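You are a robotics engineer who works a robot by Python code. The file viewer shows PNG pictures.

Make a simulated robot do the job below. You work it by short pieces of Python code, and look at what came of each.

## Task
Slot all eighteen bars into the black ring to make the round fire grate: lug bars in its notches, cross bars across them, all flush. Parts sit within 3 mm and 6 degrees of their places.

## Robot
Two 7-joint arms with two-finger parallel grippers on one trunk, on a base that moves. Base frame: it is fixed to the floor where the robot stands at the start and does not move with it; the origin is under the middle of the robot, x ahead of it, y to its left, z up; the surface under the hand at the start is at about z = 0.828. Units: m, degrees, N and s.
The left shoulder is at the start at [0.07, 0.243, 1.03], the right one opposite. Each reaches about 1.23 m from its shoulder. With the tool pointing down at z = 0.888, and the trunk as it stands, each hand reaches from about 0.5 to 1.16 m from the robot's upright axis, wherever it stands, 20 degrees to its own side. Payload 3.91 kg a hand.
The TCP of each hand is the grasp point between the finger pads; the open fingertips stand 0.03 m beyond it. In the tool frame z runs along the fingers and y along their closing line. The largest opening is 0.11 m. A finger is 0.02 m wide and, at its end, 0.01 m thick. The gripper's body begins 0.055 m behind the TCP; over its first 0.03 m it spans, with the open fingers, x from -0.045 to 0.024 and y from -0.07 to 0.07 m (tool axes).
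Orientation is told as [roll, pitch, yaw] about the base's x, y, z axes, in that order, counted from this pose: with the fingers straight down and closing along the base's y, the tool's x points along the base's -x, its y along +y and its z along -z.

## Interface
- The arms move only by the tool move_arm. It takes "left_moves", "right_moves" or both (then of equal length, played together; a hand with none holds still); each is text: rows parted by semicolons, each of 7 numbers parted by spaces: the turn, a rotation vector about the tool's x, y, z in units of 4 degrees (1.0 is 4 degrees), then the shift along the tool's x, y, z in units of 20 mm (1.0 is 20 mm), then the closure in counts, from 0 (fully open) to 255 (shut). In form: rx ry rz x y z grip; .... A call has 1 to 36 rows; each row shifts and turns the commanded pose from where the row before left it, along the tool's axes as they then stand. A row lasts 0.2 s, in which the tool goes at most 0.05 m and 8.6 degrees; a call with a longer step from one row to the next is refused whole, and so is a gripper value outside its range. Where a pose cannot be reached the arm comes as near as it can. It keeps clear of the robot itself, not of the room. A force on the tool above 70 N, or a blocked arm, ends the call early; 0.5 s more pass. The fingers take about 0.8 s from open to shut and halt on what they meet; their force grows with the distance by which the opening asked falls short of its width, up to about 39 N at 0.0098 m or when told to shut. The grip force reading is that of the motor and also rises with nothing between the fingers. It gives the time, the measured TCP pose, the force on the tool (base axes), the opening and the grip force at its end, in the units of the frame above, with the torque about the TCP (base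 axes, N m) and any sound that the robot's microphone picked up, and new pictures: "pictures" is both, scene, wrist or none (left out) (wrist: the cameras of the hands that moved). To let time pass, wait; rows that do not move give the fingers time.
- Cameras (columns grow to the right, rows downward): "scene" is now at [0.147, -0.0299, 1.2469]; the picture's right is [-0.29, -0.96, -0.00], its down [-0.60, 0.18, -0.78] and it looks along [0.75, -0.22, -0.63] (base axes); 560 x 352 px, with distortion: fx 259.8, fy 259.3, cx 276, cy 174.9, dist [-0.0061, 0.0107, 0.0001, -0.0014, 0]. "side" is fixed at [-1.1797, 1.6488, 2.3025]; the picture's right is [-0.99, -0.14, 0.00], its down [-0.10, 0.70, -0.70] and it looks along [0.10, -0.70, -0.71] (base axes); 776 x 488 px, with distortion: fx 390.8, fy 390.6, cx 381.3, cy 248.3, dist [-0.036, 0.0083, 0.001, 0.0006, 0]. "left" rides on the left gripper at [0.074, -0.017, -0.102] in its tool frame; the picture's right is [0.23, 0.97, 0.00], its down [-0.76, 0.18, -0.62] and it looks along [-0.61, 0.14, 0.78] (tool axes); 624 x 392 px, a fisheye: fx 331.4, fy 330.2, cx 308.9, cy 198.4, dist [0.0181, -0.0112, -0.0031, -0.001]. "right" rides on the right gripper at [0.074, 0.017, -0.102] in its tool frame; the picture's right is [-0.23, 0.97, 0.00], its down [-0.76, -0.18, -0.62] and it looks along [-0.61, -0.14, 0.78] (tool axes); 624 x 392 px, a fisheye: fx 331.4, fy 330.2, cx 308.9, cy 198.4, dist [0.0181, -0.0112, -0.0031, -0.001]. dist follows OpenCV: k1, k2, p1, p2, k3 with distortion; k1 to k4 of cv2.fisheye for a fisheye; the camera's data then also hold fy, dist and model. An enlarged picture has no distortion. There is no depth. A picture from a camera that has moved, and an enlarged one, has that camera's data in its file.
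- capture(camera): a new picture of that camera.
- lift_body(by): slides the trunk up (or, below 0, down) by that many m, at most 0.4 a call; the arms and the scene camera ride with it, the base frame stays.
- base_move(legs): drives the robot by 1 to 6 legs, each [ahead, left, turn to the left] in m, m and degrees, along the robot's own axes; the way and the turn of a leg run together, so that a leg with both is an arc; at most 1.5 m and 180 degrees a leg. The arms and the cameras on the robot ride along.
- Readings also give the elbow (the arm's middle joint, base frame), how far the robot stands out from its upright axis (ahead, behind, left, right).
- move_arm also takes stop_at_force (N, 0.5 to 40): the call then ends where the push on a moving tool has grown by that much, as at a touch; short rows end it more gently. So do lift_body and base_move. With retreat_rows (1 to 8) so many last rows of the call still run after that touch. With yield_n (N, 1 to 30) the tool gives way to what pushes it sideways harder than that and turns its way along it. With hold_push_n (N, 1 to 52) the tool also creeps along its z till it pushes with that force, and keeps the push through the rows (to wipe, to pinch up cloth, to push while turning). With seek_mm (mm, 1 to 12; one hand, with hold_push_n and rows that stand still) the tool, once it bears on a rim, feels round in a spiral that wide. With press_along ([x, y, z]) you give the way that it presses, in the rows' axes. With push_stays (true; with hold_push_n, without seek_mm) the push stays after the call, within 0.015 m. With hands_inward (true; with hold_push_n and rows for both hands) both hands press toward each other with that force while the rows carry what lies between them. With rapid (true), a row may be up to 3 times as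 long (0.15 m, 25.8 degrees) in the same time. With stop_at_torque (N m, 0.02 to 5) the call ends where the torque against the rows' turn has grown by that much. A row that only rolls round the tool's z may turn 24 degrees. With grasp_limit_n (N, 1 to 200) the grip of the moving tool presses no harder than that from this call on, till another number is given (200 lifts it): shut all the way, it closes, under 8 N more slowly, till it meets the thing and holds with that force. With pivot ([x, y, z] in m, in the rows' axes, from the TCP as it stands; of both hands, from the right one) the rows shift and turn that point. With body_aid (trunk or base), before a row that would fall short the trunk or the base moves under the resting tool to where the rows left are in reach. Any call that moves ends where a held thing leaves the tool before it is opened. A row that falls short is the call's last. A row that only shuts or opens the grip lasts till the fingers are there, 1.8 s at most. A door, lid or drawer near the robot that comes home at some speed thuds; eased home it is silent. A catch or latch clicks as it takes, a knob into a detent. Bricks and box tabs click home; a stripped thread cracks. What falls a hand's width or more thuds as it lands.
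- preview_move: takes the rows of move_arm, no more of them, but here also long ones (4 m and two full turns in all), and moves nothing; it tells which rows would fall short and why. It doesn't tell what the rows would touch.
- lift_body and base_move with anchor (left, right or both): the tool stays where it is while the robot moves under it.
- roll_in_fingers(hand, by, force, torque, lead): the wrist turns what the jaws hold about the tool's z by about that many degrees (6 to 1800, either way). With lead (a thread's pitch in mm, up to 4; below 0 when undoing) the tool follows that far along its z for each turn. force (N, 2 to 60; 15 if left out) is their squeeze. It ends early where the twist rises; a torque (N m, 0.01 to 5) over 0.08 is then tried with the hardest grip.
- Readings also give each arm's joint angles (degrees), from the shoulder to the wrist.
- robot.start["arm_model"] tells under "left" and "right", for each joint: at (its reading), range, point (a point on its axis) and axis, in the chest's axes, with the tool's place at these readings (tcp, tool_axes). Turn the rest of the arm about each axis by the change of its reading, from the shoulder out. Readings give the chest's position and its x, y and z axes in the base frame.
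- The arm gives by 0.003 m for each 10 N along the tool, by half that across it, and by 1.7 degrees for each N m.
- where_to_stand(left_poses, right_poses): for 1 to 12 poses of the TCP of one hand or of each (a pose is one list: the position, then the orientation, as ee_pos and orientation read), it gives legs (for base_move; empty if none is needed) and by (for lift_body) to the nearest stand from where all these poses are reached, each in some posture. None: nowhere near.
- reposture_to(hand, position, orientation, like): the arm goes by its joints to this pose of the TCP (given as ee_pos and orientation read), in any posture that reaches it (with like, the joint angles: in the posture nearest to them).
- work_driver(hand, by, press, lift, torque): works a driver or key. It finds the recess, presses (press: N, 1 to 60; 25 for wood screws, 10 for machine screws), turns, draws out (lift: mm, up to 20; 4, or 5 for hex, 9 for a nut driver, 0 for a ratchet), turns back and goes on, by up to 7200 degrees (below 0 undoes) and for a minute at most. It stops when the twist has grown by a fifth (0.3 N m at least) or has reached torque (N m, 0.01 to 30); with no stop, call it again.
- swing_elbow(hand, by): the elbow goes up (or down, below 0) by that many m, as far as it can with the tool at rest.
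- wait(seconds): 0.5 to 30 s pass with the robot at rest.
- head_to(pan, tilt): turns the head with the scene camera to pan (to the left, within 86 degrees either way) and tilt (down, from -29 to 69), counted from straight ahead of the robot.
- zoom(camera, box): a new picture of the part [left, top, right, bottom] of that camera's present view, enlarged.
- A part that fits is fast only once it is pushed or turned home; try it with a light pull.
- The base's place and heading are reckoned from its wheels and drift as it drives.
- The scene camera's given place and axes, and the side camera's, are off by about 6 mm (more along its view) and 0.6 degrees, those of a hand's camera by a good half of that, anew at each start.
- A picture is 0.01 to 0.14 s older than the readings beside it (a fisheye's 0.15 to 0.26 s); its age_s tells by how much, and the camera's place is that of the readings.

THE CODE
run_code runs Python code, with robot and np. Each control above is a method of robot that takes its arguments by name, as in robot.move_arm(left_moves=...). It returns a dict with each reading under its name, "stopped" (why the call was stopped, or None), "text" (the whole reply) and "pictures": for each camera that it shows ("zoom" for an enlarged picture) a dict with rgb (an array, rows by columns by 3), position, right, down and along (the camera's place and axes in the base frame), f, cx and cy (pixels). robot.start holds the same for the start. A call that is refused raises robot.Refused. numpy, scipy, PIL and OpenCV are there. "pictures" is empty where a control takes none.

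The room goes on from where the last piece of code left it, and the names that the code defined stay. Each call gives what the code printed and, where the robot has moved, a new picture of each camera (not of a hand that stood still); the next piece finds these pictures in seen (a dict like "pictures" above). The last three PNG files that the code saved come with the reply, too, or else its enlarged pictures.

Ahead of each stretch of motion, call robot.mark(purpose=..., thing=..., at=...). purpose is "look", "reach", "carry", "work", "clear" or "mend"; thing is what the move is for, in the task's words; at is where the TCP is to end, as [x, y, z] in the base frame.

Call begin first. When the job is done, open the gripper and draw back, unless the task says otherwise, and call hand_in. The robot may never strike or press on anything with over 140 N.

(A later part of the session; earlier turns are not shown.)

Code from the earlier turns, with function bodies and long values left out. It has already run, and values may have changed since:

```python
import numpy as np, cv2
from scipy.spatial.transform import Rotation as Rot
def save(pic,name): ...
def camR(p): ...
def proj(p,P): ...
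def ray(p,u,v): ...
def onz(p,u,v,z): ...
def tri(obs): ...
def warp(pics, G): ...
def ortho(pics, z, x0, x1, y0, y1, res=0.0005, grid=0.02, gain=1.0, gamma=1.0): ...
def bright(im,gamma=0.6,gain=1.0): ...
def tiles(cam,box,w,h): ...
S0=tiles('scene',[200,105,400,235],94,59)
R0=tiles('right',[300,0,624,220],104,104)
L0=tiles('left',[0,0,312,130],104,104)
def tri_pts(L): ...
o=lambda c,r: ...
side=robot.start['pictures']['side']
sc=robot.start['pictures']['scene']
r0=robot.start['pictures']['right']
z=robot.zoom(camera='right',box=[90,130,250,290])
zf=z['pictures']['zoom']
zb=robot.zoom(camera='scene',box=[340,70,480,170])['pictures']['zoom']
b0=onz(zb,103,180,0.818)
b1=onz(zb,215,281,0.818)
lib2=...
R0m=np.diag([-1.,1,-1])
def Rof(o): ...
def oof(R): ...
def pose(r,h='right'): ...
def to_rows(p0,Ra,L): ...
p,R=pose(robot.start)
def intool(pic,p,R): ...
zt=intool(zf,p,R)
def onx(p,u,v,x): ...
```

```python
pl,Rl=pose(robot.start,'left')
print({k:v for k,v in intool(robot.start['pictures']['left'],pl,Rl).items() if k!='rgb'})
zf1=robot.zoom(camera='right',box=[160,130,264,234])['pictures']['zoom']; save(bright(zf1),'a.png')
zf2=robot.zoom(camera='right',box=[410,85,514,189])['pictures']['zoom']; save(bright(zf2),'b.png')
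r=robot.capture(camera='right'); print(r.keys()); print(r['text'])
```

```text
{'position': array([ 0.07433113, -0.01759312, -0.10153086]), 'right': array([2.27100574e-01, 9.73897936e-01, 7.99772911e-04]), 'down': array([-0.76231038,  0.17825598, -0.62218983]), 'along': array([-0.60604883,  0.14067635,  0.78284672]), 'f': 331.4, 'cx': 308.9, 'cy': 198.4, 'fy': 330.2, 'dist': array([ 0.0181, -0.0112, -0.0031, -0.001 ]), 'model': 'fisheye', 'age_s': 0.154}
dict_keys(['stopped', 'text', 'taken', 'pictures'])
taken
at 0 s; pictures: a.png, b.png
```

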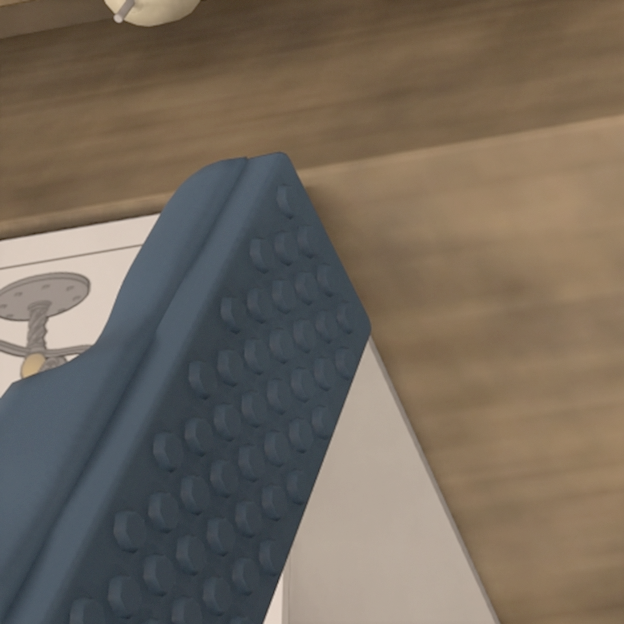

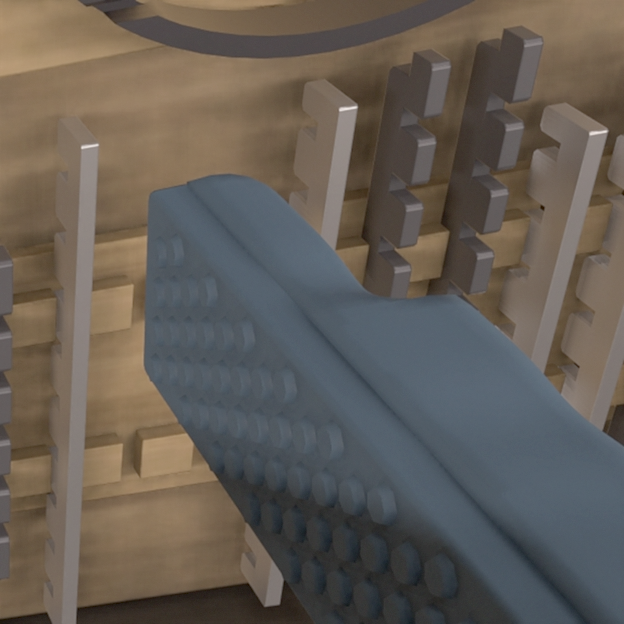

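```python
z1=intool(zf1,p,R); z2=intool(zf2,p,R)
for z_,pts in ((z1,[(286,153),(371,328)]),(z2,[(149,193),(145,370)])):
    for (u,v) in pts:
        print([onz(z_,u,v,zz).round(4) for zz in (0.03,0.04,0.05)])
print(r['pictures']['right']['position'], robot.start['pictures']['right']['position'])
```

```text
[array([ 0.0088, -0.0465,  0.03  ]), array([ 0.0039, -0.0515,  0.04  ]), array([-0.0009, -0.0564,  0.05  ])]
[array([-0.0098, -0.0468,  0.03  ]), array([-0.0161, -0.0517,  0.04  ]), array([-0.0224, -0.0567,  0.05  ])]
[array([0.0086, 0.061 , 0.03  ]), array([0.0038, 0.0643, 0.04  ]), array([-0.0011,  0.0676,  0.05  ])]
[array([-0.0101,  0.0611,  0.03  ]), array([-0.0164,  0.0644,  0.04  ]), array([-0.0228,  0.0678,  0.05  ])]
[ 0.4988 -0.4554  1.2658] [ 0.4988 -0.4554  1.2658]
at 0 s; pictures: none, as the robot has not moved
```

```python
zl1=robot.zoom(camera='left',box=[120,90,224,194])['pictures']['zoom']; save(bright(zl1),'a.png')
zl2=robot.zoom(camera='left',box=[385,140,489,244])['pictures']['zoom']; save(bright(zl2),'b.png')
```

```text
at 0 s; pictures: a.png, b.png
```

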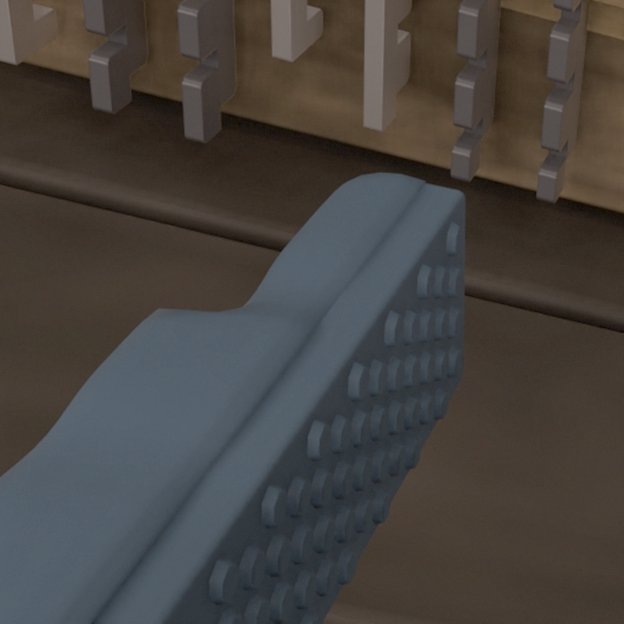

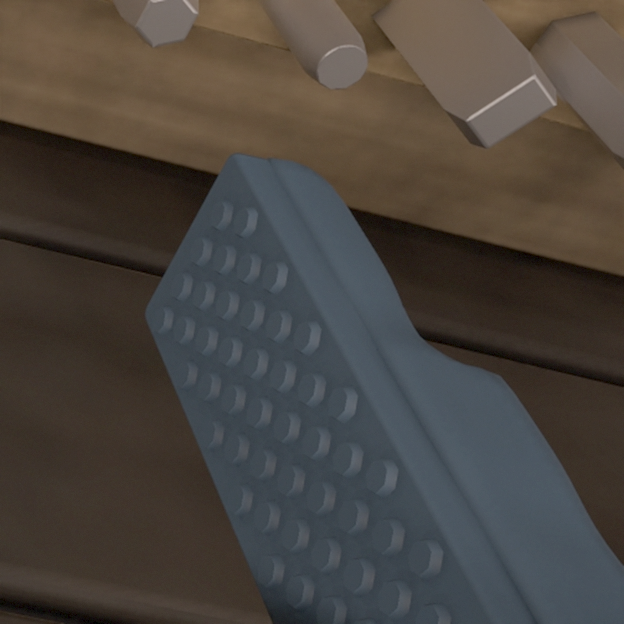

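```python
for z_,pts in ((intool(zl1,pl,Rl),[(464,194),(463,376)]),(intool(zl2,pl,Rl),[(233,154),(146,316)])):
    for (u,v) in pts:
        print([onz(z_,u,v,zz).round(4) for zz in (0.03,0.033)])
for z_,pts in ((z1,[(286,153),(371,328)]),(z2,[(149,193),(145,370)])):
    for (u,v) in pts:
        print([onz(z_,u,v,zz).round(4) for zz in (0.03,0.033)])
```

```text
[array([ 0.0081, -0.054 ,  0.03  ]), array([ 0.0066, -0.0548,  0.033 ])]
[array([-0.0108, -0.054 ,  0.03  ]), array([-0.0127, -0.0548,  0.033 ])]
[array([0.0079, 0.0567, 0.03  ]), array([0.0064, 0.0584, 0.033 ])]
[array([-0.0114,  0.0569,  0.03  ]), array([-0.0133,  0.0585,  0.033 ])]
[array([ 0.0088, -0.0465,  0.03  ]), array([ 0.0073, -0.048 ,  0.033 ])]
[array([-0.0098, -0.0468,  0.03  ]), array([-0.0117, -0.0483,  0.033 ])]
[array([0.0086, 0.061 , 0.03  ]), array([0.0072, 0.062 , 0.033 ])]
[array([-0.0101,  0.0611,  0.03  ]), array([-0.012 ,  0.0621,  0.033 ])]
at 0 s; pictures: none, as the robot has not moved
```

```python
lib3=r'''
from scipy.spatial.transform import Slerp
def Ryaw(y,r=0,p=0): return Rof([r,p,y])
def cnt(w): return int(round(255*(1-w/0.11)))
def plan(p0,Ra,g0,W,blend=0.04,vmax=0.04,wmax=7.5,amax=0.018,n=None):
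    # W: list of (pos,R,grip); rounded corners, eased ends
    P=[np.array(p0,float)]+[np.array(w[0],float) for w in W]; Rs=[Ra]+[w[1] for w in W]; G=[g0]+[w[2] for w in W]
    rv=[Rot.from_matrix(Q@Ra.T).as_rotvec() for Q in Rs]
    X=[np.r_[a,b,c] for a,b,c in zip(P,rv,G)]
    D=[X[0]]
    for i in range(1,len(X)-1):
        l0=np.linalg.norm(P[i]-P[i-1]); l1=np.linalg.norm(P[i+1]-P[i])
        bl=blend[i-1] if isinstance(blend,(list,tuple)) else blend
        a=X[i]+(X[i-1]-X[i])*min(0.5 if i>1 else 0.9,bl/max(l0,1e-9)); b=X[i]+(X[i+1]-X[i])*min(0.5 if i<len(X)-2 else 0.9,bl/max(l1,1e-9))
        D+=list(np.linspace(D[-1],a,40)[1:])
        D+=[(1-t)**2*a+2*t*(1-t)*X[i]+t*t*b for t in np.linspace(0,1,30)[1:]]
    D+=list(np.linspace(D[-1],X[-1],40)[1:]); D=np.array(D)
    ds=np.maximum(np.linalg.norm(np.diff(D[:,:3],axis=0),axis=1),np.degrees(np.linalg.norm(np.diff(D[:,3:6],axis=0),axis=1))*vmax/wmax)+1e-9
    s=np.r_[0,np.cumsum(ds)]; S=s[-1]
    def prof(N): 
        k=np.arange(N); return np.minimum(vmax,amax*np.minimum(k+0.6,N-k-0.6))
    N=1
    while prof(N).sum()<S: N+=1
    if n: N=max(N,n)
    v=prof(N); ss=np.cumsum(v)/v.sum()*S
    Y=np.stack([np.interp(ss,s,D[:,j]) for j in range(7)],1)
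    return [(y[:3],Rot.from_rotvec(y[3:6]).as_matrix()@Ra,int(round(y[6]))) for y in Y]
'''
open('lib3.py','w').write(lib3); exec(lib3)
LOG=[]
class St: pass
C=St(); C.p,C.R=pose(robot.start); C.g=0; C.last=robot.start
def report(r):
    pm,Rm=pose(r)
    print('t',r['t'],'stop',r['stopped'],'pos',pm,'ori',r['right_orientation'],'meas-cmd',((pm-C.p)*1000).round(1),np.degrees(Rot.from_matrix(Rm@C.R.T).as_rotvec()).round(2),'F',r['right_force'],'T',r['right_ft_torque'],'open',r['right_opening'],'gf',r['right_gripper_force'],{k:v for k,v in r.items() if 'sound' in k or 'mean' in k})
def run(L,**kw):
    rows=to_rows(C.p,C.R,L)
    r=robot.move_arm(right_moves=rows,**kw)
    C.p,C.R,C.g=np.array(L[-1][0],float),L[-1][1],L[-1][2]; C.last=r
    LOG.append((C.p.copy(),C.R.copy(),C.g,{k:v for k,v in r.items() if k!='pictures'})); report(r)
    return r
def go(W,blend=0.04,vmax=0.04,amax=0.018,**kw):
    return run(plan(C.p,C.R,C.g,W,blend=blend,vmax=vmax,amax=amax),**kw)
Lr=plan(C.p,C.R,0,[([0.555,-0.30,1.0],Ryaw(-3),120)])
Ll=plan(pl,Rl,0,[([0.62,0.2,1.17],Rl,0)],n=len(Lr))
Lr=plan(C.p,C.R,0,[([0.555,-0.30,1.0],Ryaw(-3),120)],n=len(Ll))
print(len(Lr),len(Ll))
print(robot.preview_move(right_moves=to_rows(C.p,C.R,Lr),left_moves=to_rows(pl,Rl,Ll))['text'])
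robot.mark(purpose='reach',thing='lug bar standing on the table (left hand makes room)',at=[0.568,-0.092,0.86])
r=run(Lr,left_moves=to_rows(pl,Rl,Ll),pictures='wrist'); print(r['text'])
print({k:v for k,v in intool(r['pictures']['right'],*pose(r)).items() if k!='rgb'})
print({k:v for k,v in intool(r['pictures']['left'],*pose(r,'left')).items() if k!='rgb'})
```

```text
9 9
every row is in reach
t 3.3 stop None pos [ 0.5534 -0.2983  1.0024] ori [0.0, 0.2, -3.3] meas-cmd [-1.6  1.7  2.4] [ 0.01  0.2  -0.3 ] F [-0.1, 0.3, 1.3] T [0.0, 0.0, 0.01] open 0.058 gf 0.2 {}
t: 3.3
left_ee_pos: [0.618, 0.2005, 1.1729]
left_orientation: [0.1, 0.1, 0.1]
left_force: [-0.4, -0.1, 0.3]
left_ft_torque: [0.0, -0.01, 0.0]
left_opening: 0.1101
left_gripper_force: 0.1
left_joint angles: [117.7, 49.4, -84.5, 112.9, -62.5, 106.4, -111.5]
left_elbow: [0.4031, 0.6279, 1.2112]
right_ee_pos: [0.5534, -0.2983, 1.0024]
right_orientation: [0.0, 0.2, -3.3]
right_force: [-0.1, 0.3, 1.3]
right_ft_torque: [0.0, 0.0, 0.01]
right_opening: 0.058
right_gripper_force: 0.2
right_joint angles: [-19.6, 130.2, 27.8, 130.2, -58.5, 68.5, -125.9]
right_elbow: [0.2233, -0.6432, 1.3591]
left joints allow a turn about the tool's z of: [60.0, -310.0]
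right joints allow a turn about the tool's z of: [310.0, -50.0]
trunk travel left (down, up): [-0.475, 0.465]
robot x, y, heading: [0.0013, 0.0006, 0.2]
stands out: [0.677, 0.27, 0.712, 0.743]
chest position: [0.0066, -0.0014, 1.0291]
chest axes: [[1.0, 0.0, -0.0072], [0.0, 1.0, 0.0003], [0.0072, -0.0004, 1.0]]
head pan, tilt: [-16.7, 38.4]
{'position': array([ 0.07164631,  0.01692418, -0.10125052]), 'right': array([-2.24378117e-01,  9.74431994e-01, -8.83231174e-04]), 'down': array([-0.76009934, -0.17571153, -0.62565705]), 'along': array([-0.6098741 , -0.13968177,  0.78007589]), 'f': 331.4, 'cx': 308.9, 'cy': 198.4, 'fy': 330.2, 'dist': array([ 0.0181, -0.0112, -0.0031, -0.001 ]), 'model': 'fisheye', 'age_s': 0.24}
{'position': array([ 0.07360939, -0.01869561, -0.10100447]), 'right': array([2.26402674e-01, 9.73997071e-01, 5.95090950e-04]), 'down': array([-0.76051857,  0.1771618 , -0.62482005]), 'along': array([-0.60871258,  0.14097768,  0.78078603]), 'f': 331.4, 'cx': 308.9, 'cy': 198.4, 'fy': 330.2, 'dist': array([ 0.0181, -0.0112, -0.0031, -0.001 ]), 'model': 'fisheye', 'age_s': 0.159}
at 3 s; pictures: scene, right, left, side
```

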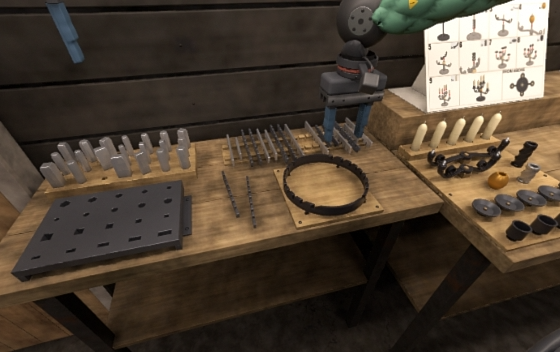

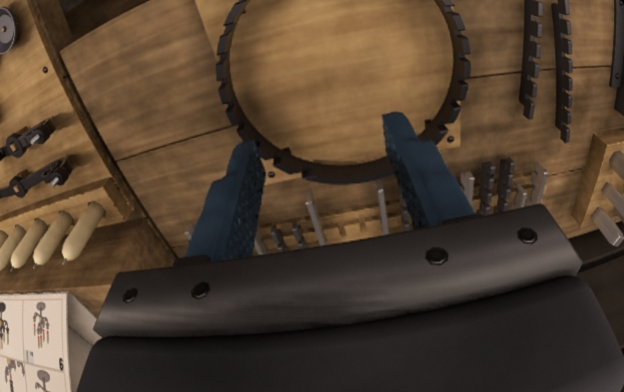

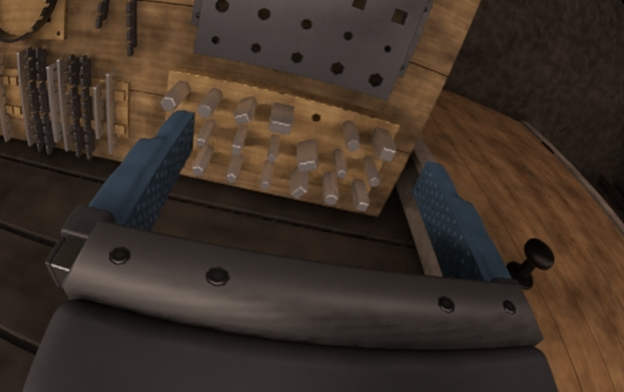

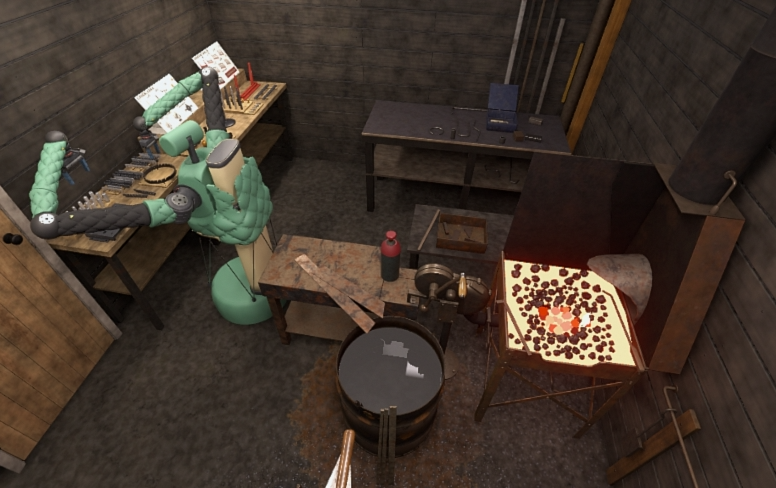

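```python
R1=tiles('right',[200,0,600,200],104,104)
R1.append(robot.zoom(camera='right',box=[230,0,460,20])['pictures']['zoom'])
print(len(R1),R1[-1]['f'],R1[0]['f'])
save(ortho(R1,0.860,0.45,0.68,-0.39,-0.15,res=0.0002,gamma=0.6),'a.png')
save(ortho(R1,0.842,0.47,0.70,-0.14,-0.0,res=0.0002,gamma=0.6),'b.png')
```

```text
16 743.7 1495.4
at 3 s; pictures: a.png, b.png
```

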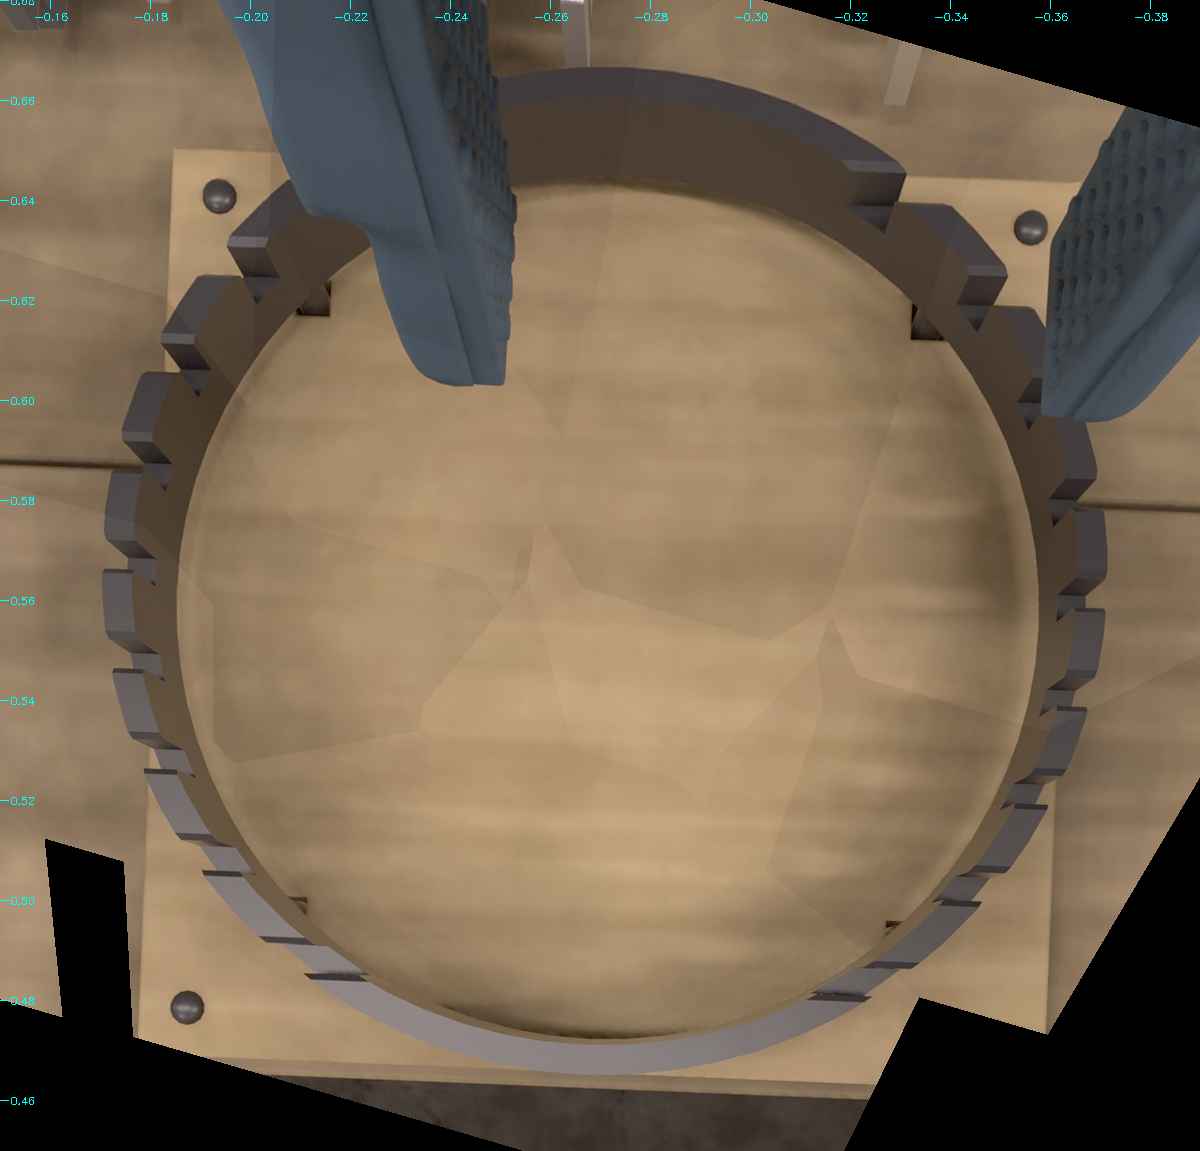

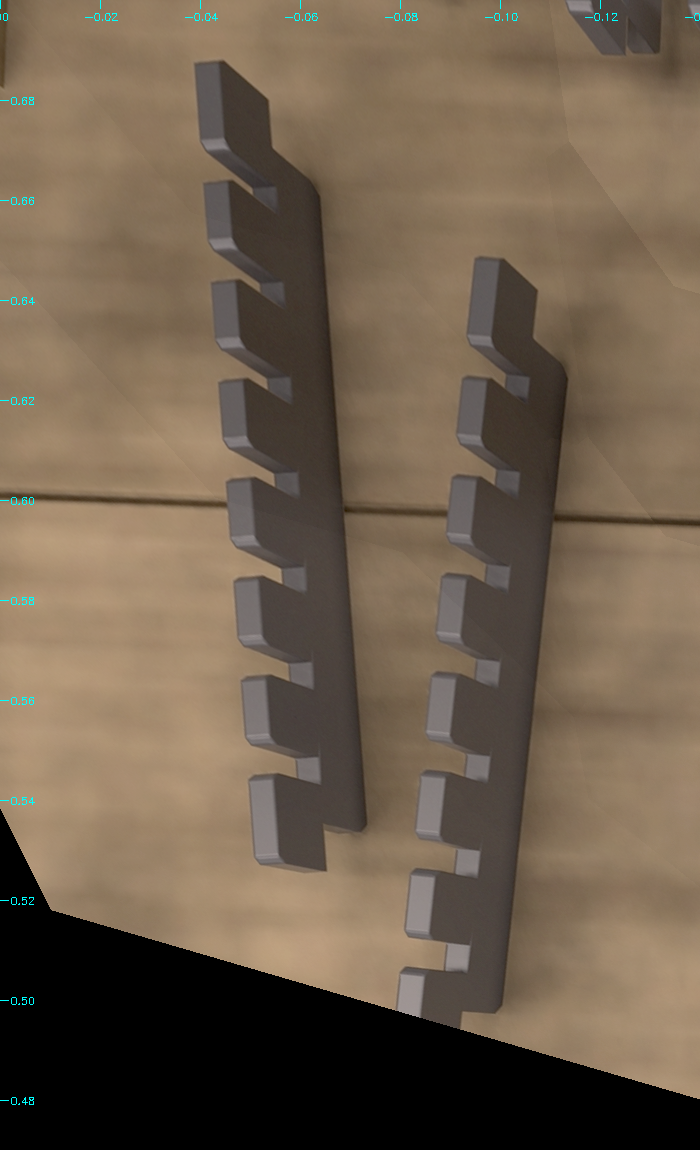

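```python
def sideview(pics,a,b,off,z0,z1,res=0.00015,ext=0.008,gamma=0.6):
    a=np.array(a,float); b=np.array(b,float); L=np.linalg.norm(b-a); u=(b-a)/L; n=np.array([-u[1],u[0]])
    s=np.arange(-ext,L+ext,res); zs=np.arange(z1,z0,-res)
    G=np.zeros((len(zs),len(s),3)); G[...,:2]=(a+n*off+s[:,None]*u)[None]; G[...,2]=zs[:,None]
    im=bright(warp(pics,G),gamma)
    for k in np.arange(0,L+ext,0.01):
        c=int((k+ext)/res); cv2.line(im,(c,0),(c,6),(0,255,255),1); cv2.putText(im,'%d'%round(k*1000),(c-8,18),0,0.35,(0,255,255),1)
    return im
o=lambda c,r:[0.70-r*0.0002,0.0-c*0.0002]
im1=sideview(R1,o(282,866),o(223,60),0,0.810,0.848)
oL=lambda c,r:[0.89-r*0.00035,-0.04-c*0.00035]
im2=sideview(L0,oL(1258,584),oL(1279,109),0,0.818,0.856)
im3=sideview(L0,oL(1052,596),oL(1075,78),0,0.818,0.856)
im4=sideview(L0,oL(1118,621),oL(1144,61),0,0.818,0.856)
W=max(i.shape[1] for i in (im1,im2,im3,im4))
save(np.vstack([np.pad(i,((0,4),(0,W-i.shape[1]),(0,0))) for i in (im1,im2,im3,im4)]),'a.png')
save(ortho(R1,0.860,0.50,0.64,-0.23,-0.16,res=0.0001,gamma=0.6),'b.png')
```

```text
at 3 s; pictures: a.png, b.png
```

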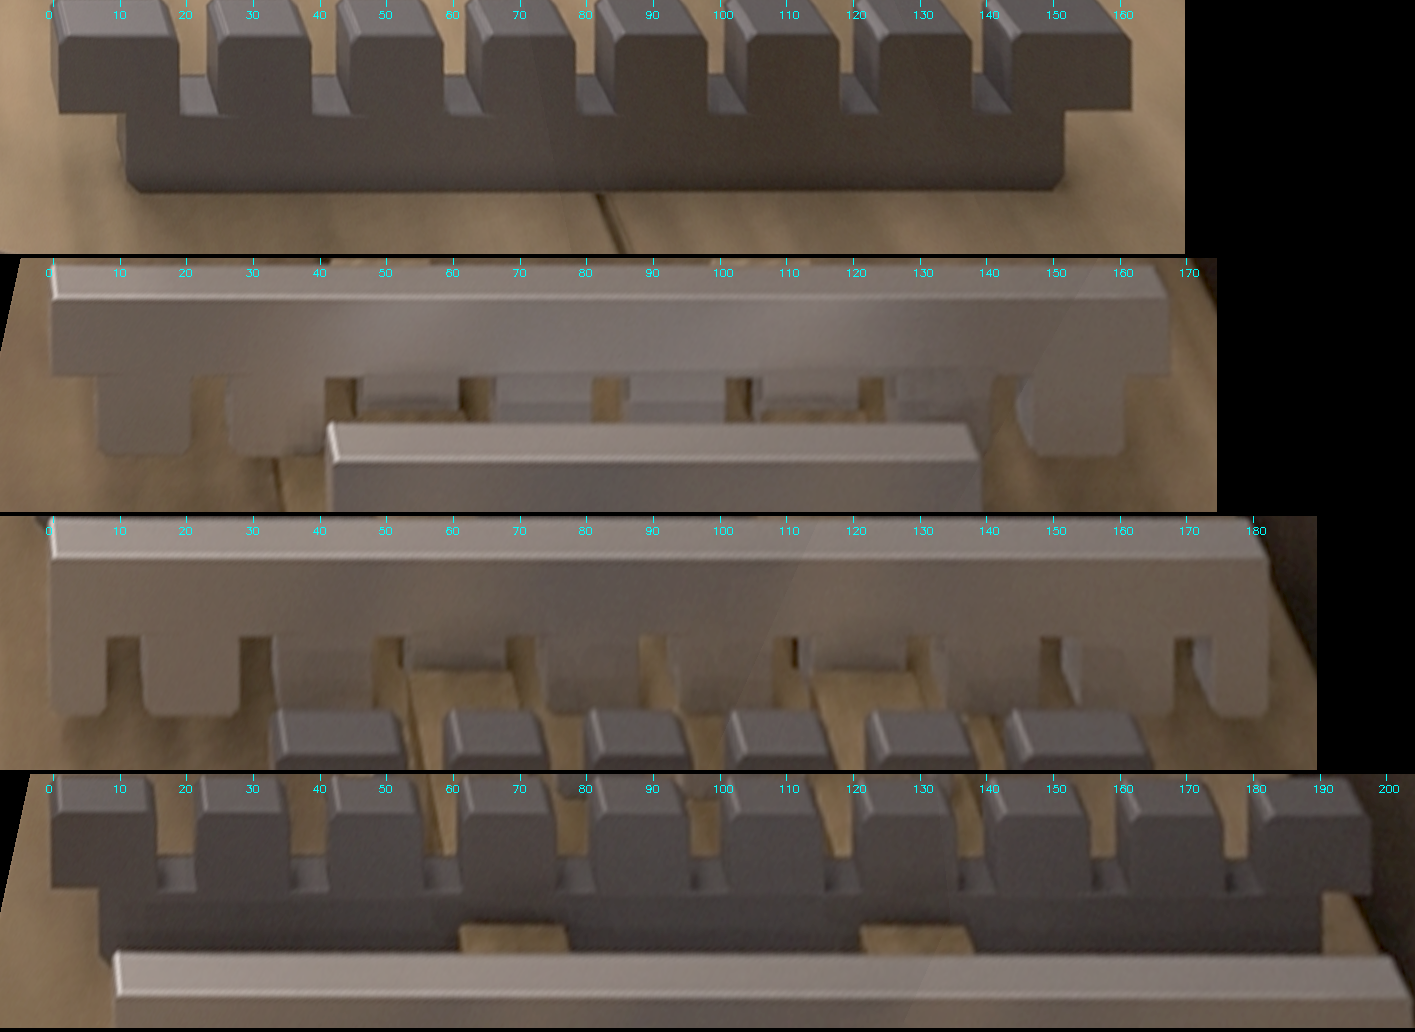

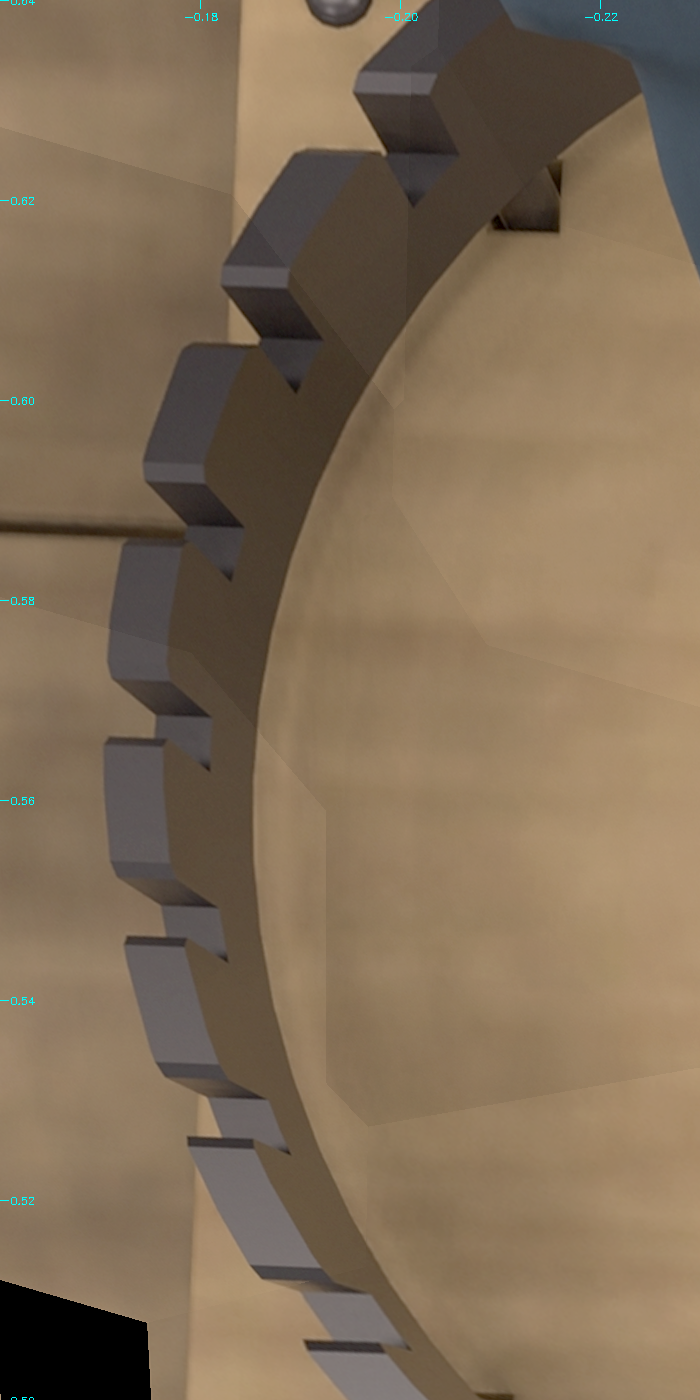

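```python
lib4=r'''
GEO=dict(Ro=0.100,Ri=0.094,pitch=0.0198,w=0.0056,ch=0.0012,H=0.024,t=0.005,gap=0.0003,Hr=0.024,nd=0.012)
NS={0:4,1:4,2:4,3:3,4:2}
def bar_len(kind,k,G=GEO):
    d=k*G['pitch']; body=np.sqrt(G['Ri']**2-(d+G['t']/2)**2)-G['gap']
    return (np.sqrt(G['Ro']**2-d*d)+G.get('lugx',0) if kind=='L' else body),body
def bar_profile(kind,k,G=GEO):
    a,b=bar_len(kind,k,G); a+=G.get('dl',0); w=G['w']/2; c=G['ch']; H=G['H']; h=H/2; n=NS[k]; P=[]
    if kind=='C': b=a
    if kind=='L':
        P=[(-b+c,-H),(-b,-H+c),(-b,-h),(-a,-h),(-a,-c),(-a+c,0)]
        for j in range(-n,n+1):
            x=j*G['pitch']; P+=[(x-w-c,0),(x-w,-c),(x-w,-h),(x+w,-h),(x+w,-c),(x+w+c,0)]
        P+=[(a-c,0),(a,-c),(a,-h),(b,-h),(b,-H+c),(b-c,-H)]
    else:
        P=[(b,0)]; step=(k==2)
        if not step: P+=[(b,-H+c),(b-c,-H)]
        for j in range(n,-n-1,-1):
            x=j*G['pitch']; A=[(x+w+c,-H),(x+w,-H+c),(x+w,-h)]; B=[(x-w,-h),(x-w,-H+c),(x-w-c,-H)]
            if step and j==n: A=[(b,-h)]
            if step and j==-n: B=[(-b,-h)]
            P+=A+B
        if not step: P+=[(-b+c,-H),(-b,-H+c)]
        P+=[(-b,0)]
    return np.array(P)
def bar_mesh(kind,k,G=GEO):
    P=bar_profile(kind,k,G); t=G['t']/2; E=[]; Q=[]; n=len(P)
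    for i in range(n):
        a=P[i]; b=P[(i+1)%n]
        for s in(-t,t): E.append([(a[0],s,a[1]),(b[0],s,b[1])])
        E.append([(a[0],-t,a[1]),(a[0],t,a[1])])
        Q.append([(a[0],-t,a[1]),(a[0],t,a[1]),(b[0],t,b[1]),(b[0],-t,b[1])])
        if abs(a[0]-b[0])>1e-6 and abs(a[1]+G['H']/2)+abs(b[1]+G['H']/2)>1e-6:
            for s in(-t,t): Q.append([(a[0],s,a[1]),(b[0],s,b[1]),(b[0],s,-G['H']/2),(a[0],s,-G['H']/2)])
    return np.array(E),np.array(Q)
def ring_mesh(G=GEO):
    w=G['w']/2; c=G['ch']; Ro,Ri=G['Ro'],G['Ri']; Hr=G['Hr']; nd=G['nd']; prof=[]
    for j in range(-4,5):
        x=j*G['pitch']; prof+=[(x-w-c,0),(x-w,-c),(x-w,-nd),(x+w,-nd),(x+w,-c),(x+w+c,0)]
    E=[];Q=[]
    def arc(xa,xb,R,n,s,za,zb):
        th=np.linspace(np.arccos(xa/R),np.arccos(xb/R),n+1); return np.c_[R*np.cos(th),s*R*np.sin(th),np.linspace(za,zb,n+1)]
    for s in(-1,1):
        segs=[(prof[i],prof[i+1],4 if (prof[i][1]==0 and prof[i+1][1]==0) else 1) for i in range(len(prof)-1)]
        arcs=[(arc(a[0],b[0],Ro,n,s,a[1],b[1]),arc(a[0],b[0],Ri,n,s,a[1],b[1])) for a,b,n in segs]
        for A,B in arcs: E.append([A[0],B[0]])
        E.append([arcs[-1][0][-1],arcs[-1][1][-1]])
        arcs+=[(arc(-Ro,prof[0][0],Ro,12,s,0,0),arc(-Ri,prof[0][0],Ri,12,s,0,0)),(arc(prof[-1][0],Ro,Ro,12,s,0,0),arc(prof[-1][0],Ri,Ri,12,s,0,0))]
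        for A,B in arcs:
            for i in range(len(A)-1):
                E+=[[A[i],A[i+1]],[B[i],B[i+1]]]; Q.append([A[i],A[i+1],B[i+1],B[i]])
                if abs(A[i,0]-A[i+1,0])>1e-7:
                    for M in(A,B): Q.append([M[i],M[i+1],np.r_[M[i+1,:2],-Hr],np.r_[M[i,:2],-Hr]])
        for R in(Ro,Ri):
            A=arc(-R,R,R,70,s,-Hr,-Hr); E+=[[A[i],A[i+1]] for i in range(70)]
    return np.array(E),np.array(Q)
def mesh(key,G=GEO): return ring_mesh(G) if key=='ring' else bar_mesh(key[0],int(key[1]),G)
def Rz(d): return Rot.from_euler('z',d,degrees=True).as_matrix()
def samples(E,ds=0.0015):
    L=np.linalg.norm(E[:,1]-E[:,0],axis=1); idx=[];fr=[]
    for i,l in enumerate(L):
        n=max(1,int(round(l/ds))); idx+=[i]*n; fr+=list((np.arange(n)+0.5)/n)
    return np.array(idx),np.array(fr)[:,None]
def visible(c,X,Q,eps=0.0004):
    T=np.concatenate([Q[:,[0,1,2]],Q[:,[0,2,3]]])-c; D=X-c; L=np.linalg.norm(D,axis=1); D=D/L[:,None]
    det=np.linalg.det(T); T=T[np.abs(det)>1e-13]; Ti=np.linalg.inv(T.transpose(0,2,1)).astype(np.float32); vis=np.ones(len(X),bool)
    D32=D.T.astype(np.float32)
    for i in range(0,len(Ti),500):
        b=Ti[i:i+500]@D32; ins=(b>0).all(1); sm=b.sum(1)
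        vis&=~(ins&(sm*(L-eps)>1)).any(0)
    return vis
def profiles(pics,X,N,Tn,S,ds):
    s=np.arange(-S,S+ds/2,ds); n=len(X); out=np.zeros((n,len(s),3),np.float32); best=np.full(n,-1e9); bi=np.full(n,-1)
    for j,p in enumerate(pics):
        h,w=p['rgb'].shape[:2]; uv=proj(p,np.stack([X-N*S,X+N*S],1))
        m=np.minimum(np.minimum(uv[...,0],w-1-uv[...,0]),np.minimum(uv[...,1],h-1-uv[...,1])).min(1)
        sc=np.where(m>3,p['f']+m,-1e9); k=sc>best; best[k]=sc[k]; bi[k]=j
    for j,p in enumerate(pics):
        k=bi==j
        if not k.any(): continue
        im=cv2.GaussianBlur(p['rgb'].astype(np.float32),(0,0),0.8); acc=0
        for tt in(-0.00025,0,0.00025):
            uv=proj(p,X[k][:,None]+N[k][:,None]*s[None,:,None]+Tn[k][:,None]*tt).astype(np.float32)
            acc=acc+cv2.remap(im,uv[...,0],uv[...,1],cv2.INTER_LINEAR)
        out[k]=acc/3
    return s,out,bi>=0
from scipy.ndimage import gaussian_filter1d, maximum_filter1d
def fit(pics,key,t,R,dof='xyzY',occ=(),S=0.003,G=GEO,shape=(),mask=None,prior=None,verbose=True,coarse='xy',sds=0.0015,mixed=None):
    # dof: x y z (world shifts), R P Y (turns about the object's own axes)
    t=np.array(t,float); R=R.copy(); G=dict(G); c=pics[0]['position']; t0=t.copy(); Rs=R.copy()
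    E,Q=mesh(key,G); idx,fr=samples(E,sds)
    pts=lambda E:E[idx,0]*(1-fr)+E[idx,1]*fr
    OQ=[mesh(k2,G)[1]@R2.T+t2 for k2,t2,R2 in occ]
    vis=None
    for it,win in enumerate([None,0.0006,0.0004,0.0004]):
        if win is None and not coarse: continue
        E,Q=mesh(key,G); Xl=pts(E); X=Xl@R.T+t; Tn=(E[idx,1]-E[idx,0])@R.T; Tn/=np.linalg.norm(Tn,axis=1)[:,None]
        D=X-c; D/=np.linalg.norm(D,axis=1)[:,None]; N=np.cross(Tn,D); sn=np.linalg.norm(N,axis=1); N/=sn[:,None]
        if it<2: vis=visible(c,X,np.concatenate([Q@R.T+t]+OQ))
        k=vis&(sn>0.25)
        if mask is not None: k&=mask(X)
        ii=np.where(k)[0]; ds=0.00005
        s,Pf,ok=profiles(pics,X[ii],N[ii],Tn[ii],(S if win is None else 0.001),ds)
        blue=((Pf[...,2]-Pf[...,0])>0.22*Pf[...,2]+2)
        mid=np.abs(s)<0.001; ok&=~blue[:,mid].any(1)
        Lg=np.log(Pf+12); g=np.linalg.norm(gaussian_filter1d(Lg,2,axis=1,order=1),axis=2)/ds*0.001
        g[maximum_filter1d(blue,13,axis=1)]=0
        ii=ii[ok]; g=g[ok]
        col={'x':N[ii,0],'y':N[ii,1],'z':N[ii,2]}
        for a,ax in zip('RPY',R.T): col[a]=(N[ii]*np.cross(ax,X[ii]-t)).sum(1)/0.07
        ar=np.arange(len(ii))
        if win is None:
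            gg=gaussian_filter1d(np.sqrt(np.minimum(g,2.5)),3,axis=1); gg-=np.median(gg); J=np.stack([col[a] for a in coarse],1)
            rng=np.arange(-S,S+1e-9,0.00025 if len(coarse)<3 else max(0.0003,S/9)); TH=np.stack(np.meshgrid(*[rng]*len(coarse),indexing='ij'),-1).reshape(-1,len(coarse))
            sc=np.zeros(len(TH))
            for a0 in range(0,len(TH),500):
                jj=np.clip(np.round((TH[a0:a0+500]@J.T+S)/ds).astype(int),0,len(s)-1); sc[a0:a0+500]=gg[ar[None],jj].sum(1)
            th=dict(zip(coarse,TH[sc.argmax()]))
        else:
            wv=np.abs(s)<=win; gw=np.where(wv[None],g*np.exp(-0.5*(s/win)**2)[None],0); j=gw.argmax(1)
            for _ in range(4):
                j=np.clip(j,2,len(s)-3); j=j+np.where(g[ar,j+1]>g[ar,j],1,np.where(g[ar,j-1]>g[ar,j],-1,0))
            a,b,cc=g[ar,j-1],g[ar,j],g[ar,j+1]; pk=(b>=a)&(b>=cc)&(b>0.15)&(np.abs(s[j])<=win)
            so=s[j]+ds*np.clip(0.5*(a-cc)/np.minimum(a-2*b+cc,-1e-9),-1,1); w0=pk*np.minimum(b,1.0)
            names=list(dof)+list(shape)
            for nm in shape:
                G2=dict(G); G2[nm]=G2.get(nm,0)+1e-5; col[nm]=(((pts(mesh(key,G2)[0])-Xl)@R.T)[ii]*N[ii]).sum(1)/1e-5
            J=np.stack([col[a] for a in names],1); x=np.zeros(len(names)); Pm=np.eye(len(names))*1e-3; pb=np.zeros(len(names))
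            if prior:
                cur=dict(zip('xyz',t-t0)); cur.update(zip('RPY',Rot.from_matrix(Rs.T@R).as_rotvec()*0.07))
                for a,wt in prior.items(): i=names.index(a); Pm[i,i]+=wt; pb[i]=-wt*cur[a]
            for sg in(0.0003,0.0002,0.00012,0.0001,0.0001):
                res=so-J@x; ww=w0/(1+(res/sg)**2); A=J.T@(J*ww[:,None])+Pm; x=np.linalg.solve(A,J.T@(ww*so)+pb)
            th=dict(zip(names,x))
        t=t+[th.get(a,0) for a in 'xyz']; R=R@Rot.from_rotvec([th.get(a,0)/0.07 for a in 'RPY']).as_matrix()
        for nm in shape: G[nm]=G.get(nm,0)+th.get(nm,0)
    inl=pk&(np.abs(res)<0.00015); sd=np.sqrt(np.diag(np.linalg.inv(A)))*0.1
    e=Rot.from_matrix(R).as_euler('xyz',degrees=True)
    if verbose: print(key,'t',(t*1000).round(2),'rpy',e.round(2),'moved',((t-t0)*1000).round(2),'n',len(ii),'inl %.2f'%inl.mean(),'med %.3f'%(1000*np.median(np.abs(res[pk]))),{a:round(G[a]*1000,2) for a in shape},'sd',dict(zip(names,sd.round(2).tolist())))
    return dict(key=key,t=t,R=R,e=e,G=G,X=X[ii],inl=inl,q=inl.mean())
def overlay(pics,F,z,x0,x1,y0,y1,res=0.0002):
    im=ortho(pics,z,x0,x1,y0,y1,res=res,gamma=0.6); c=pics[0]['position']
    for f in F:
        X=f['X']; P=c+(X-c)*((z-c[2])/(X[:,2]-c[2]))[:,None]
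        for q,ok in zip(P,f['inl']):
            cv2.circle(im,(int(round((y1-q[1])/res)),int(round((x1-q[0])/res))),1,(0,255,0) if ok else (255,0,0),-1)
    return im
'''
open('lib4.py','w').write(lib4); exec(lib4)
import time; t_=time.time()
f=fit(R1,'ring',[0.566,-0.271,0.8612],Rz(-2.4),dof='xyzRPY',coarse='xyY',S=0.002)
f=fit(R1,'ring',f['t'],f['R'],dof='xyzRPY',coarse='',shape=['Ri','pitch','w','ch','Hr','nd'])
f=fit(R1,'ring',f['t'],f['R'],dof='xyzRPY',coarse='',shape=['Ri','pitch','w','ch','Hr','nd'],G=f['G'])
print(time.time()-t_)
save(overlay(R1,[f],0.860,0.45,0.68,-0.39,-0.15),'a.png')
```

```text
ring t [ 565.23 -270.78  861.75] rpy [-0.14 -0.2  -2.33] moved [-0.77  0.22  0.55] n 1854 inl 0.75 med 0.089 {} sd {'x': 0.01, 'y': 0.01, 'z': 0.01, 'R': 0.02, 'P': 0.02, 'Y': 0.01}
ring t [ 565.29 -270.77  861.44] rpy [-0.13 -0.2  -2.34] moved [ 0.05  0.01 -0.31] n 1854 inl 0.91 med 0.033 {'Ri': np.float64(94.09), 'pitch': np.float64(19.82), 'w': np.float64(5.76), 'ch': np.float64(1.26), 'Hr': np.float64(23.59), 'nd': np.float64(11.76)} sd {'x': 0.01, 'y': 0.01, 'z': 0.02, 'R': 0.02, 'P': 0.01, 'Y': 0.01, 'Ri': 0.01, 'pitch': 0.0, 'w': 0.01, 'ch': 0.01, 'Hr': 0.02, 'nd': 0.03}
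ring t [ 565.29 -270.77  861.44] rpy [-0.13 -0.2  -2.34] moved [-0. -0.  0.] n 1849 inl 0.91 med 0.033 {'Ri': np.float64(94.09), 'pitch': np.float64(19.82), 'w': np.float64(5.76), 'ch': np.float64(1.26), 'Hr': np.float64(23.59), 'nd': np.float64(11.76)} sd {'x': 0.01, 'y': 0.01, 'z': 0.02, 'R': 0.02, 'P': 0.01, 'Y': 0.01, 'Ri': 0.01, 'pitch': 0.0, 'w': 0.01, 'ch': 0.01, 'Hr': 0.02, 'nd': 0.03}
2.4316775798797607
at 3 s; pictures: a.png
```

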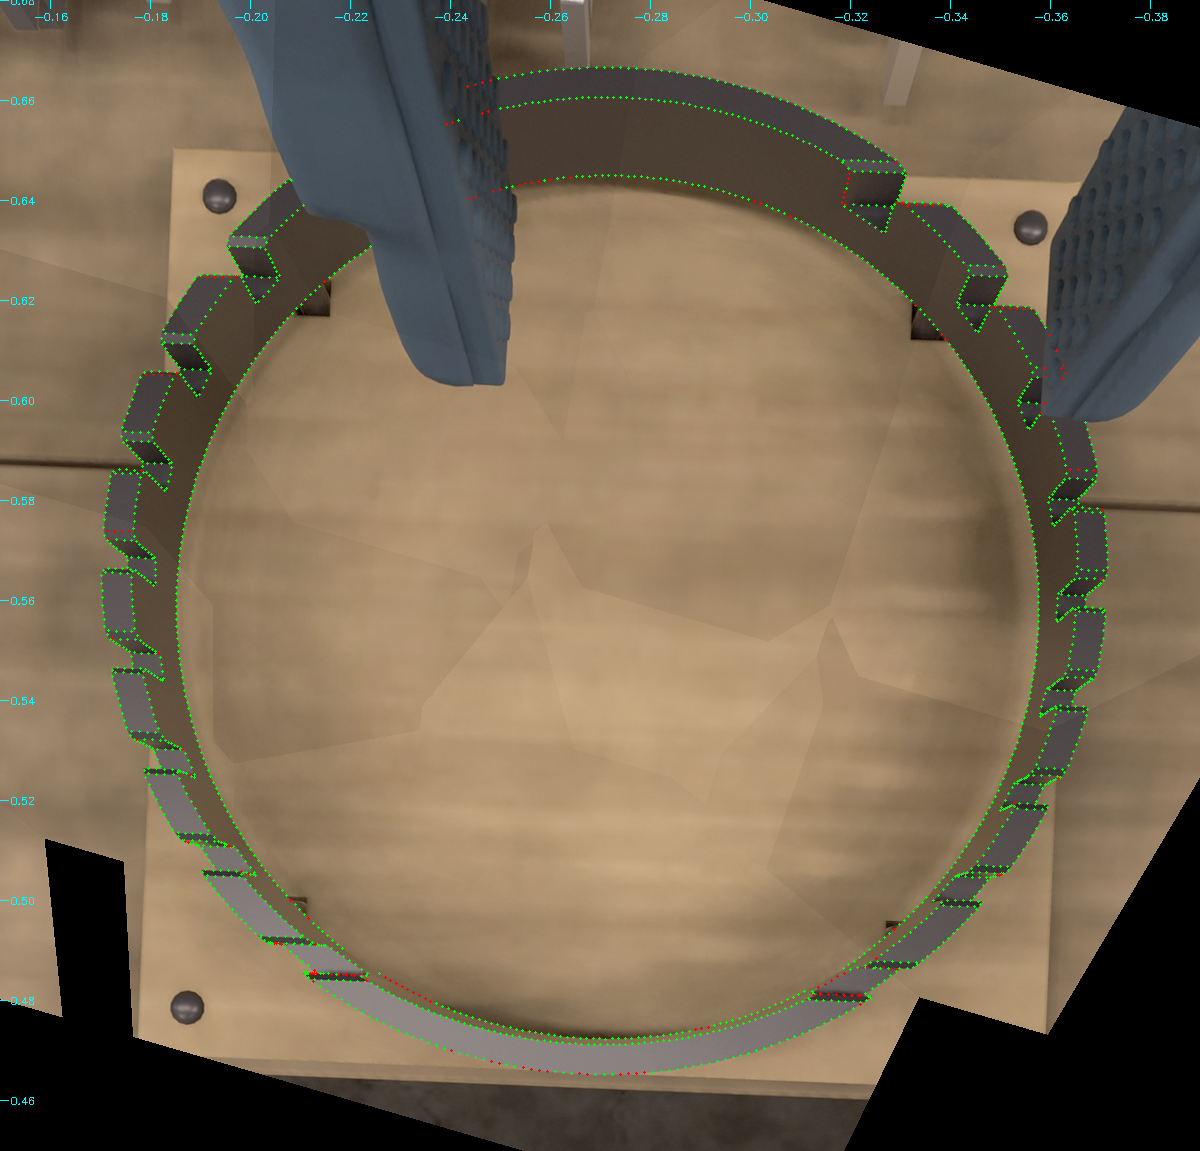

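```python
GEO.update({k:float(v) for k,v in f['G'].items()}); GEO['H']=GEO['Hr']
fr1=f
fr0=fit(R0,'ring',[0.5655,-0.2705,0.861],Rz(-2.4),dof='xyzRPY',coarse='xyz',S=0.004)
fr0=fit(R0,'ring',fr0['t'],fr0['R'],dof='xyzRPY',coarse='xyY',S=0.001)
fs0=fit(S0,'ring',[0.563,-0.2715,0.861],Rz(-2.4),dof='xyzRPY',coarse='xyz',S=0.005)
fs0=fit(S0,'ring',fs0['t'],fs0['R'],dof='xyzRPY',coarse='xyY',S=0.001)
b1=fit(R1,'L3',[0.607,-0.0485,0.8425],Rz(4.2),dof='xyzRPY',coarse='xyz',S=0.003)
b1=fit(R1,'L3',b1['t'],b1['R'],dof='xyzRPY',coarse='',shape=['t','w','ch','H','gap','lugx'])
b2=fit(R1,'L3',[0.5685,-0.0895,0.8425],Rz(-5.9),dof='xyzRPY',coarse='xyz',S=0.003)
b2=fit(R1,'L3',b2['t'],b2['R'],dof='xyzRPY',coarse='',shape=['t','w','ch','H','gap','lugx'])
save(overlay(R1,[b1,b2],0.842,0.47,0.70,-0.14,-0.0),'a.png')
```

```text
ring t [ 566.38 -271.05  860.28] rpy [ 0.11 -0.1  -2.39] moved [ 0.88 -0.55 -0.72] n 1868 inl 0.68 med 0.072 {} sd {'x': 0.01, 'y': 0.01, 'z': 0.03, 'R': 0.02, 'P': 0.02, 'Y': 0.01}
ring t [ 566.38 -271.04  860.26] rpy [ 0.11 -0.1  -2.38] moved [ 0.    0.   -0.02] n 1867 inl 0.69 med 0.071 {} sd {'x': 0.01, 'y': 0.01, 'z': 0.03, 'R': 0.02, 'P': 0.02, 'Y': 0.01}
ring t [ 567.67 -274.8   856.85] rpy [-0.14  0.1  -2.31] moved [ 4.67 -3.3  -4.15] n 1773 inl 0.66 med 0.096 {} sd {'x': 0.03, 'y': 0.02, 'z': 0.03, 'R': 0.01, 'P': 0.01, 'Y': 0.01}
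ring t [ 567.66 -274.79  856.86] rpy [-0.14  0.1  -2.32] moved [-0.01  0.    0.01] n 1770 inl 0.66 med 0.097 {} sd {'x': 0.03, 'y': 0.02, 'z': 0.03, 'R': 0.01, 'P': 0.01, 'Y': 0.01}
L3 t [607.7  -47.86 842.69] rpy [-0.02 -0.37  4.04] moved [0.7  0.64 0.19] n 624 inl 0.73 med 0.060 {} sd {'x': 0.04, 'y': 0.1, 'z': 0.12, 'R': 0.06, 'P': 0.07, 'Y': 0.05}
L3 t [607.69 -48.13 843.04] rpy [ 1.3  -0.24  4.14] moved [-0.02 -0.28  0.35] n 625 inl 0.84 med 0.046 {'t': np.float64(4.87), 'w': np.float64(6.03), 'ch': np.float64(1.37), 'H': np.float64(24.35), 'gap': np.float64(0.5), 'lugx': np.float64(0.05)} sd {'x': 0.06, 'y': 0.13, 'z': 0.15, 'R': 0.2, 'P': 0.07, 'Y': 0.06, 't': 0.02, 'w': 0.02, 'ch': 0.03, 'H': 0.1, 'gap': 0.04, 'lugx': 0.03}
L3 t [568.68 -89.36 842.36] rpy [ 0.16 -0.72 -6.4 ] moved [ 0.18  0.14 -0.14] n 587 inl 0.75 med 0.066 {} sd {'x': 0.02, 'y': 0.06, 'z': 0.08, 'R': 0.06, 'P': 0.07, 'Y': 0.05}
L3 t [568.6  -89.87 843.02] rpy [ 2.11 -0.59 -6.29] moved [-0.07 -0.51  0.66] n 597 inl 0.84 med 0.058 {'t': np.float64(4.68), 'w': np.float64(5.85), 'ch': np.float64(1.51), 'H': np.float64(24.92), 'gap': np.float64(0.45), 'lugx': np.float64(-0.02)} sd {'x': 0.02, 'y': 0.05, 'z': 0.07, 'R': 0.33, 'P': 0.08, 'Y': 0.05, 't': 0.02, 'w': 0.02, 'ch': 0.02, 'H': 0.18, 'gap': 0.04, 'lugx': 0.05}
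at 3 s; pictures: a.png
```

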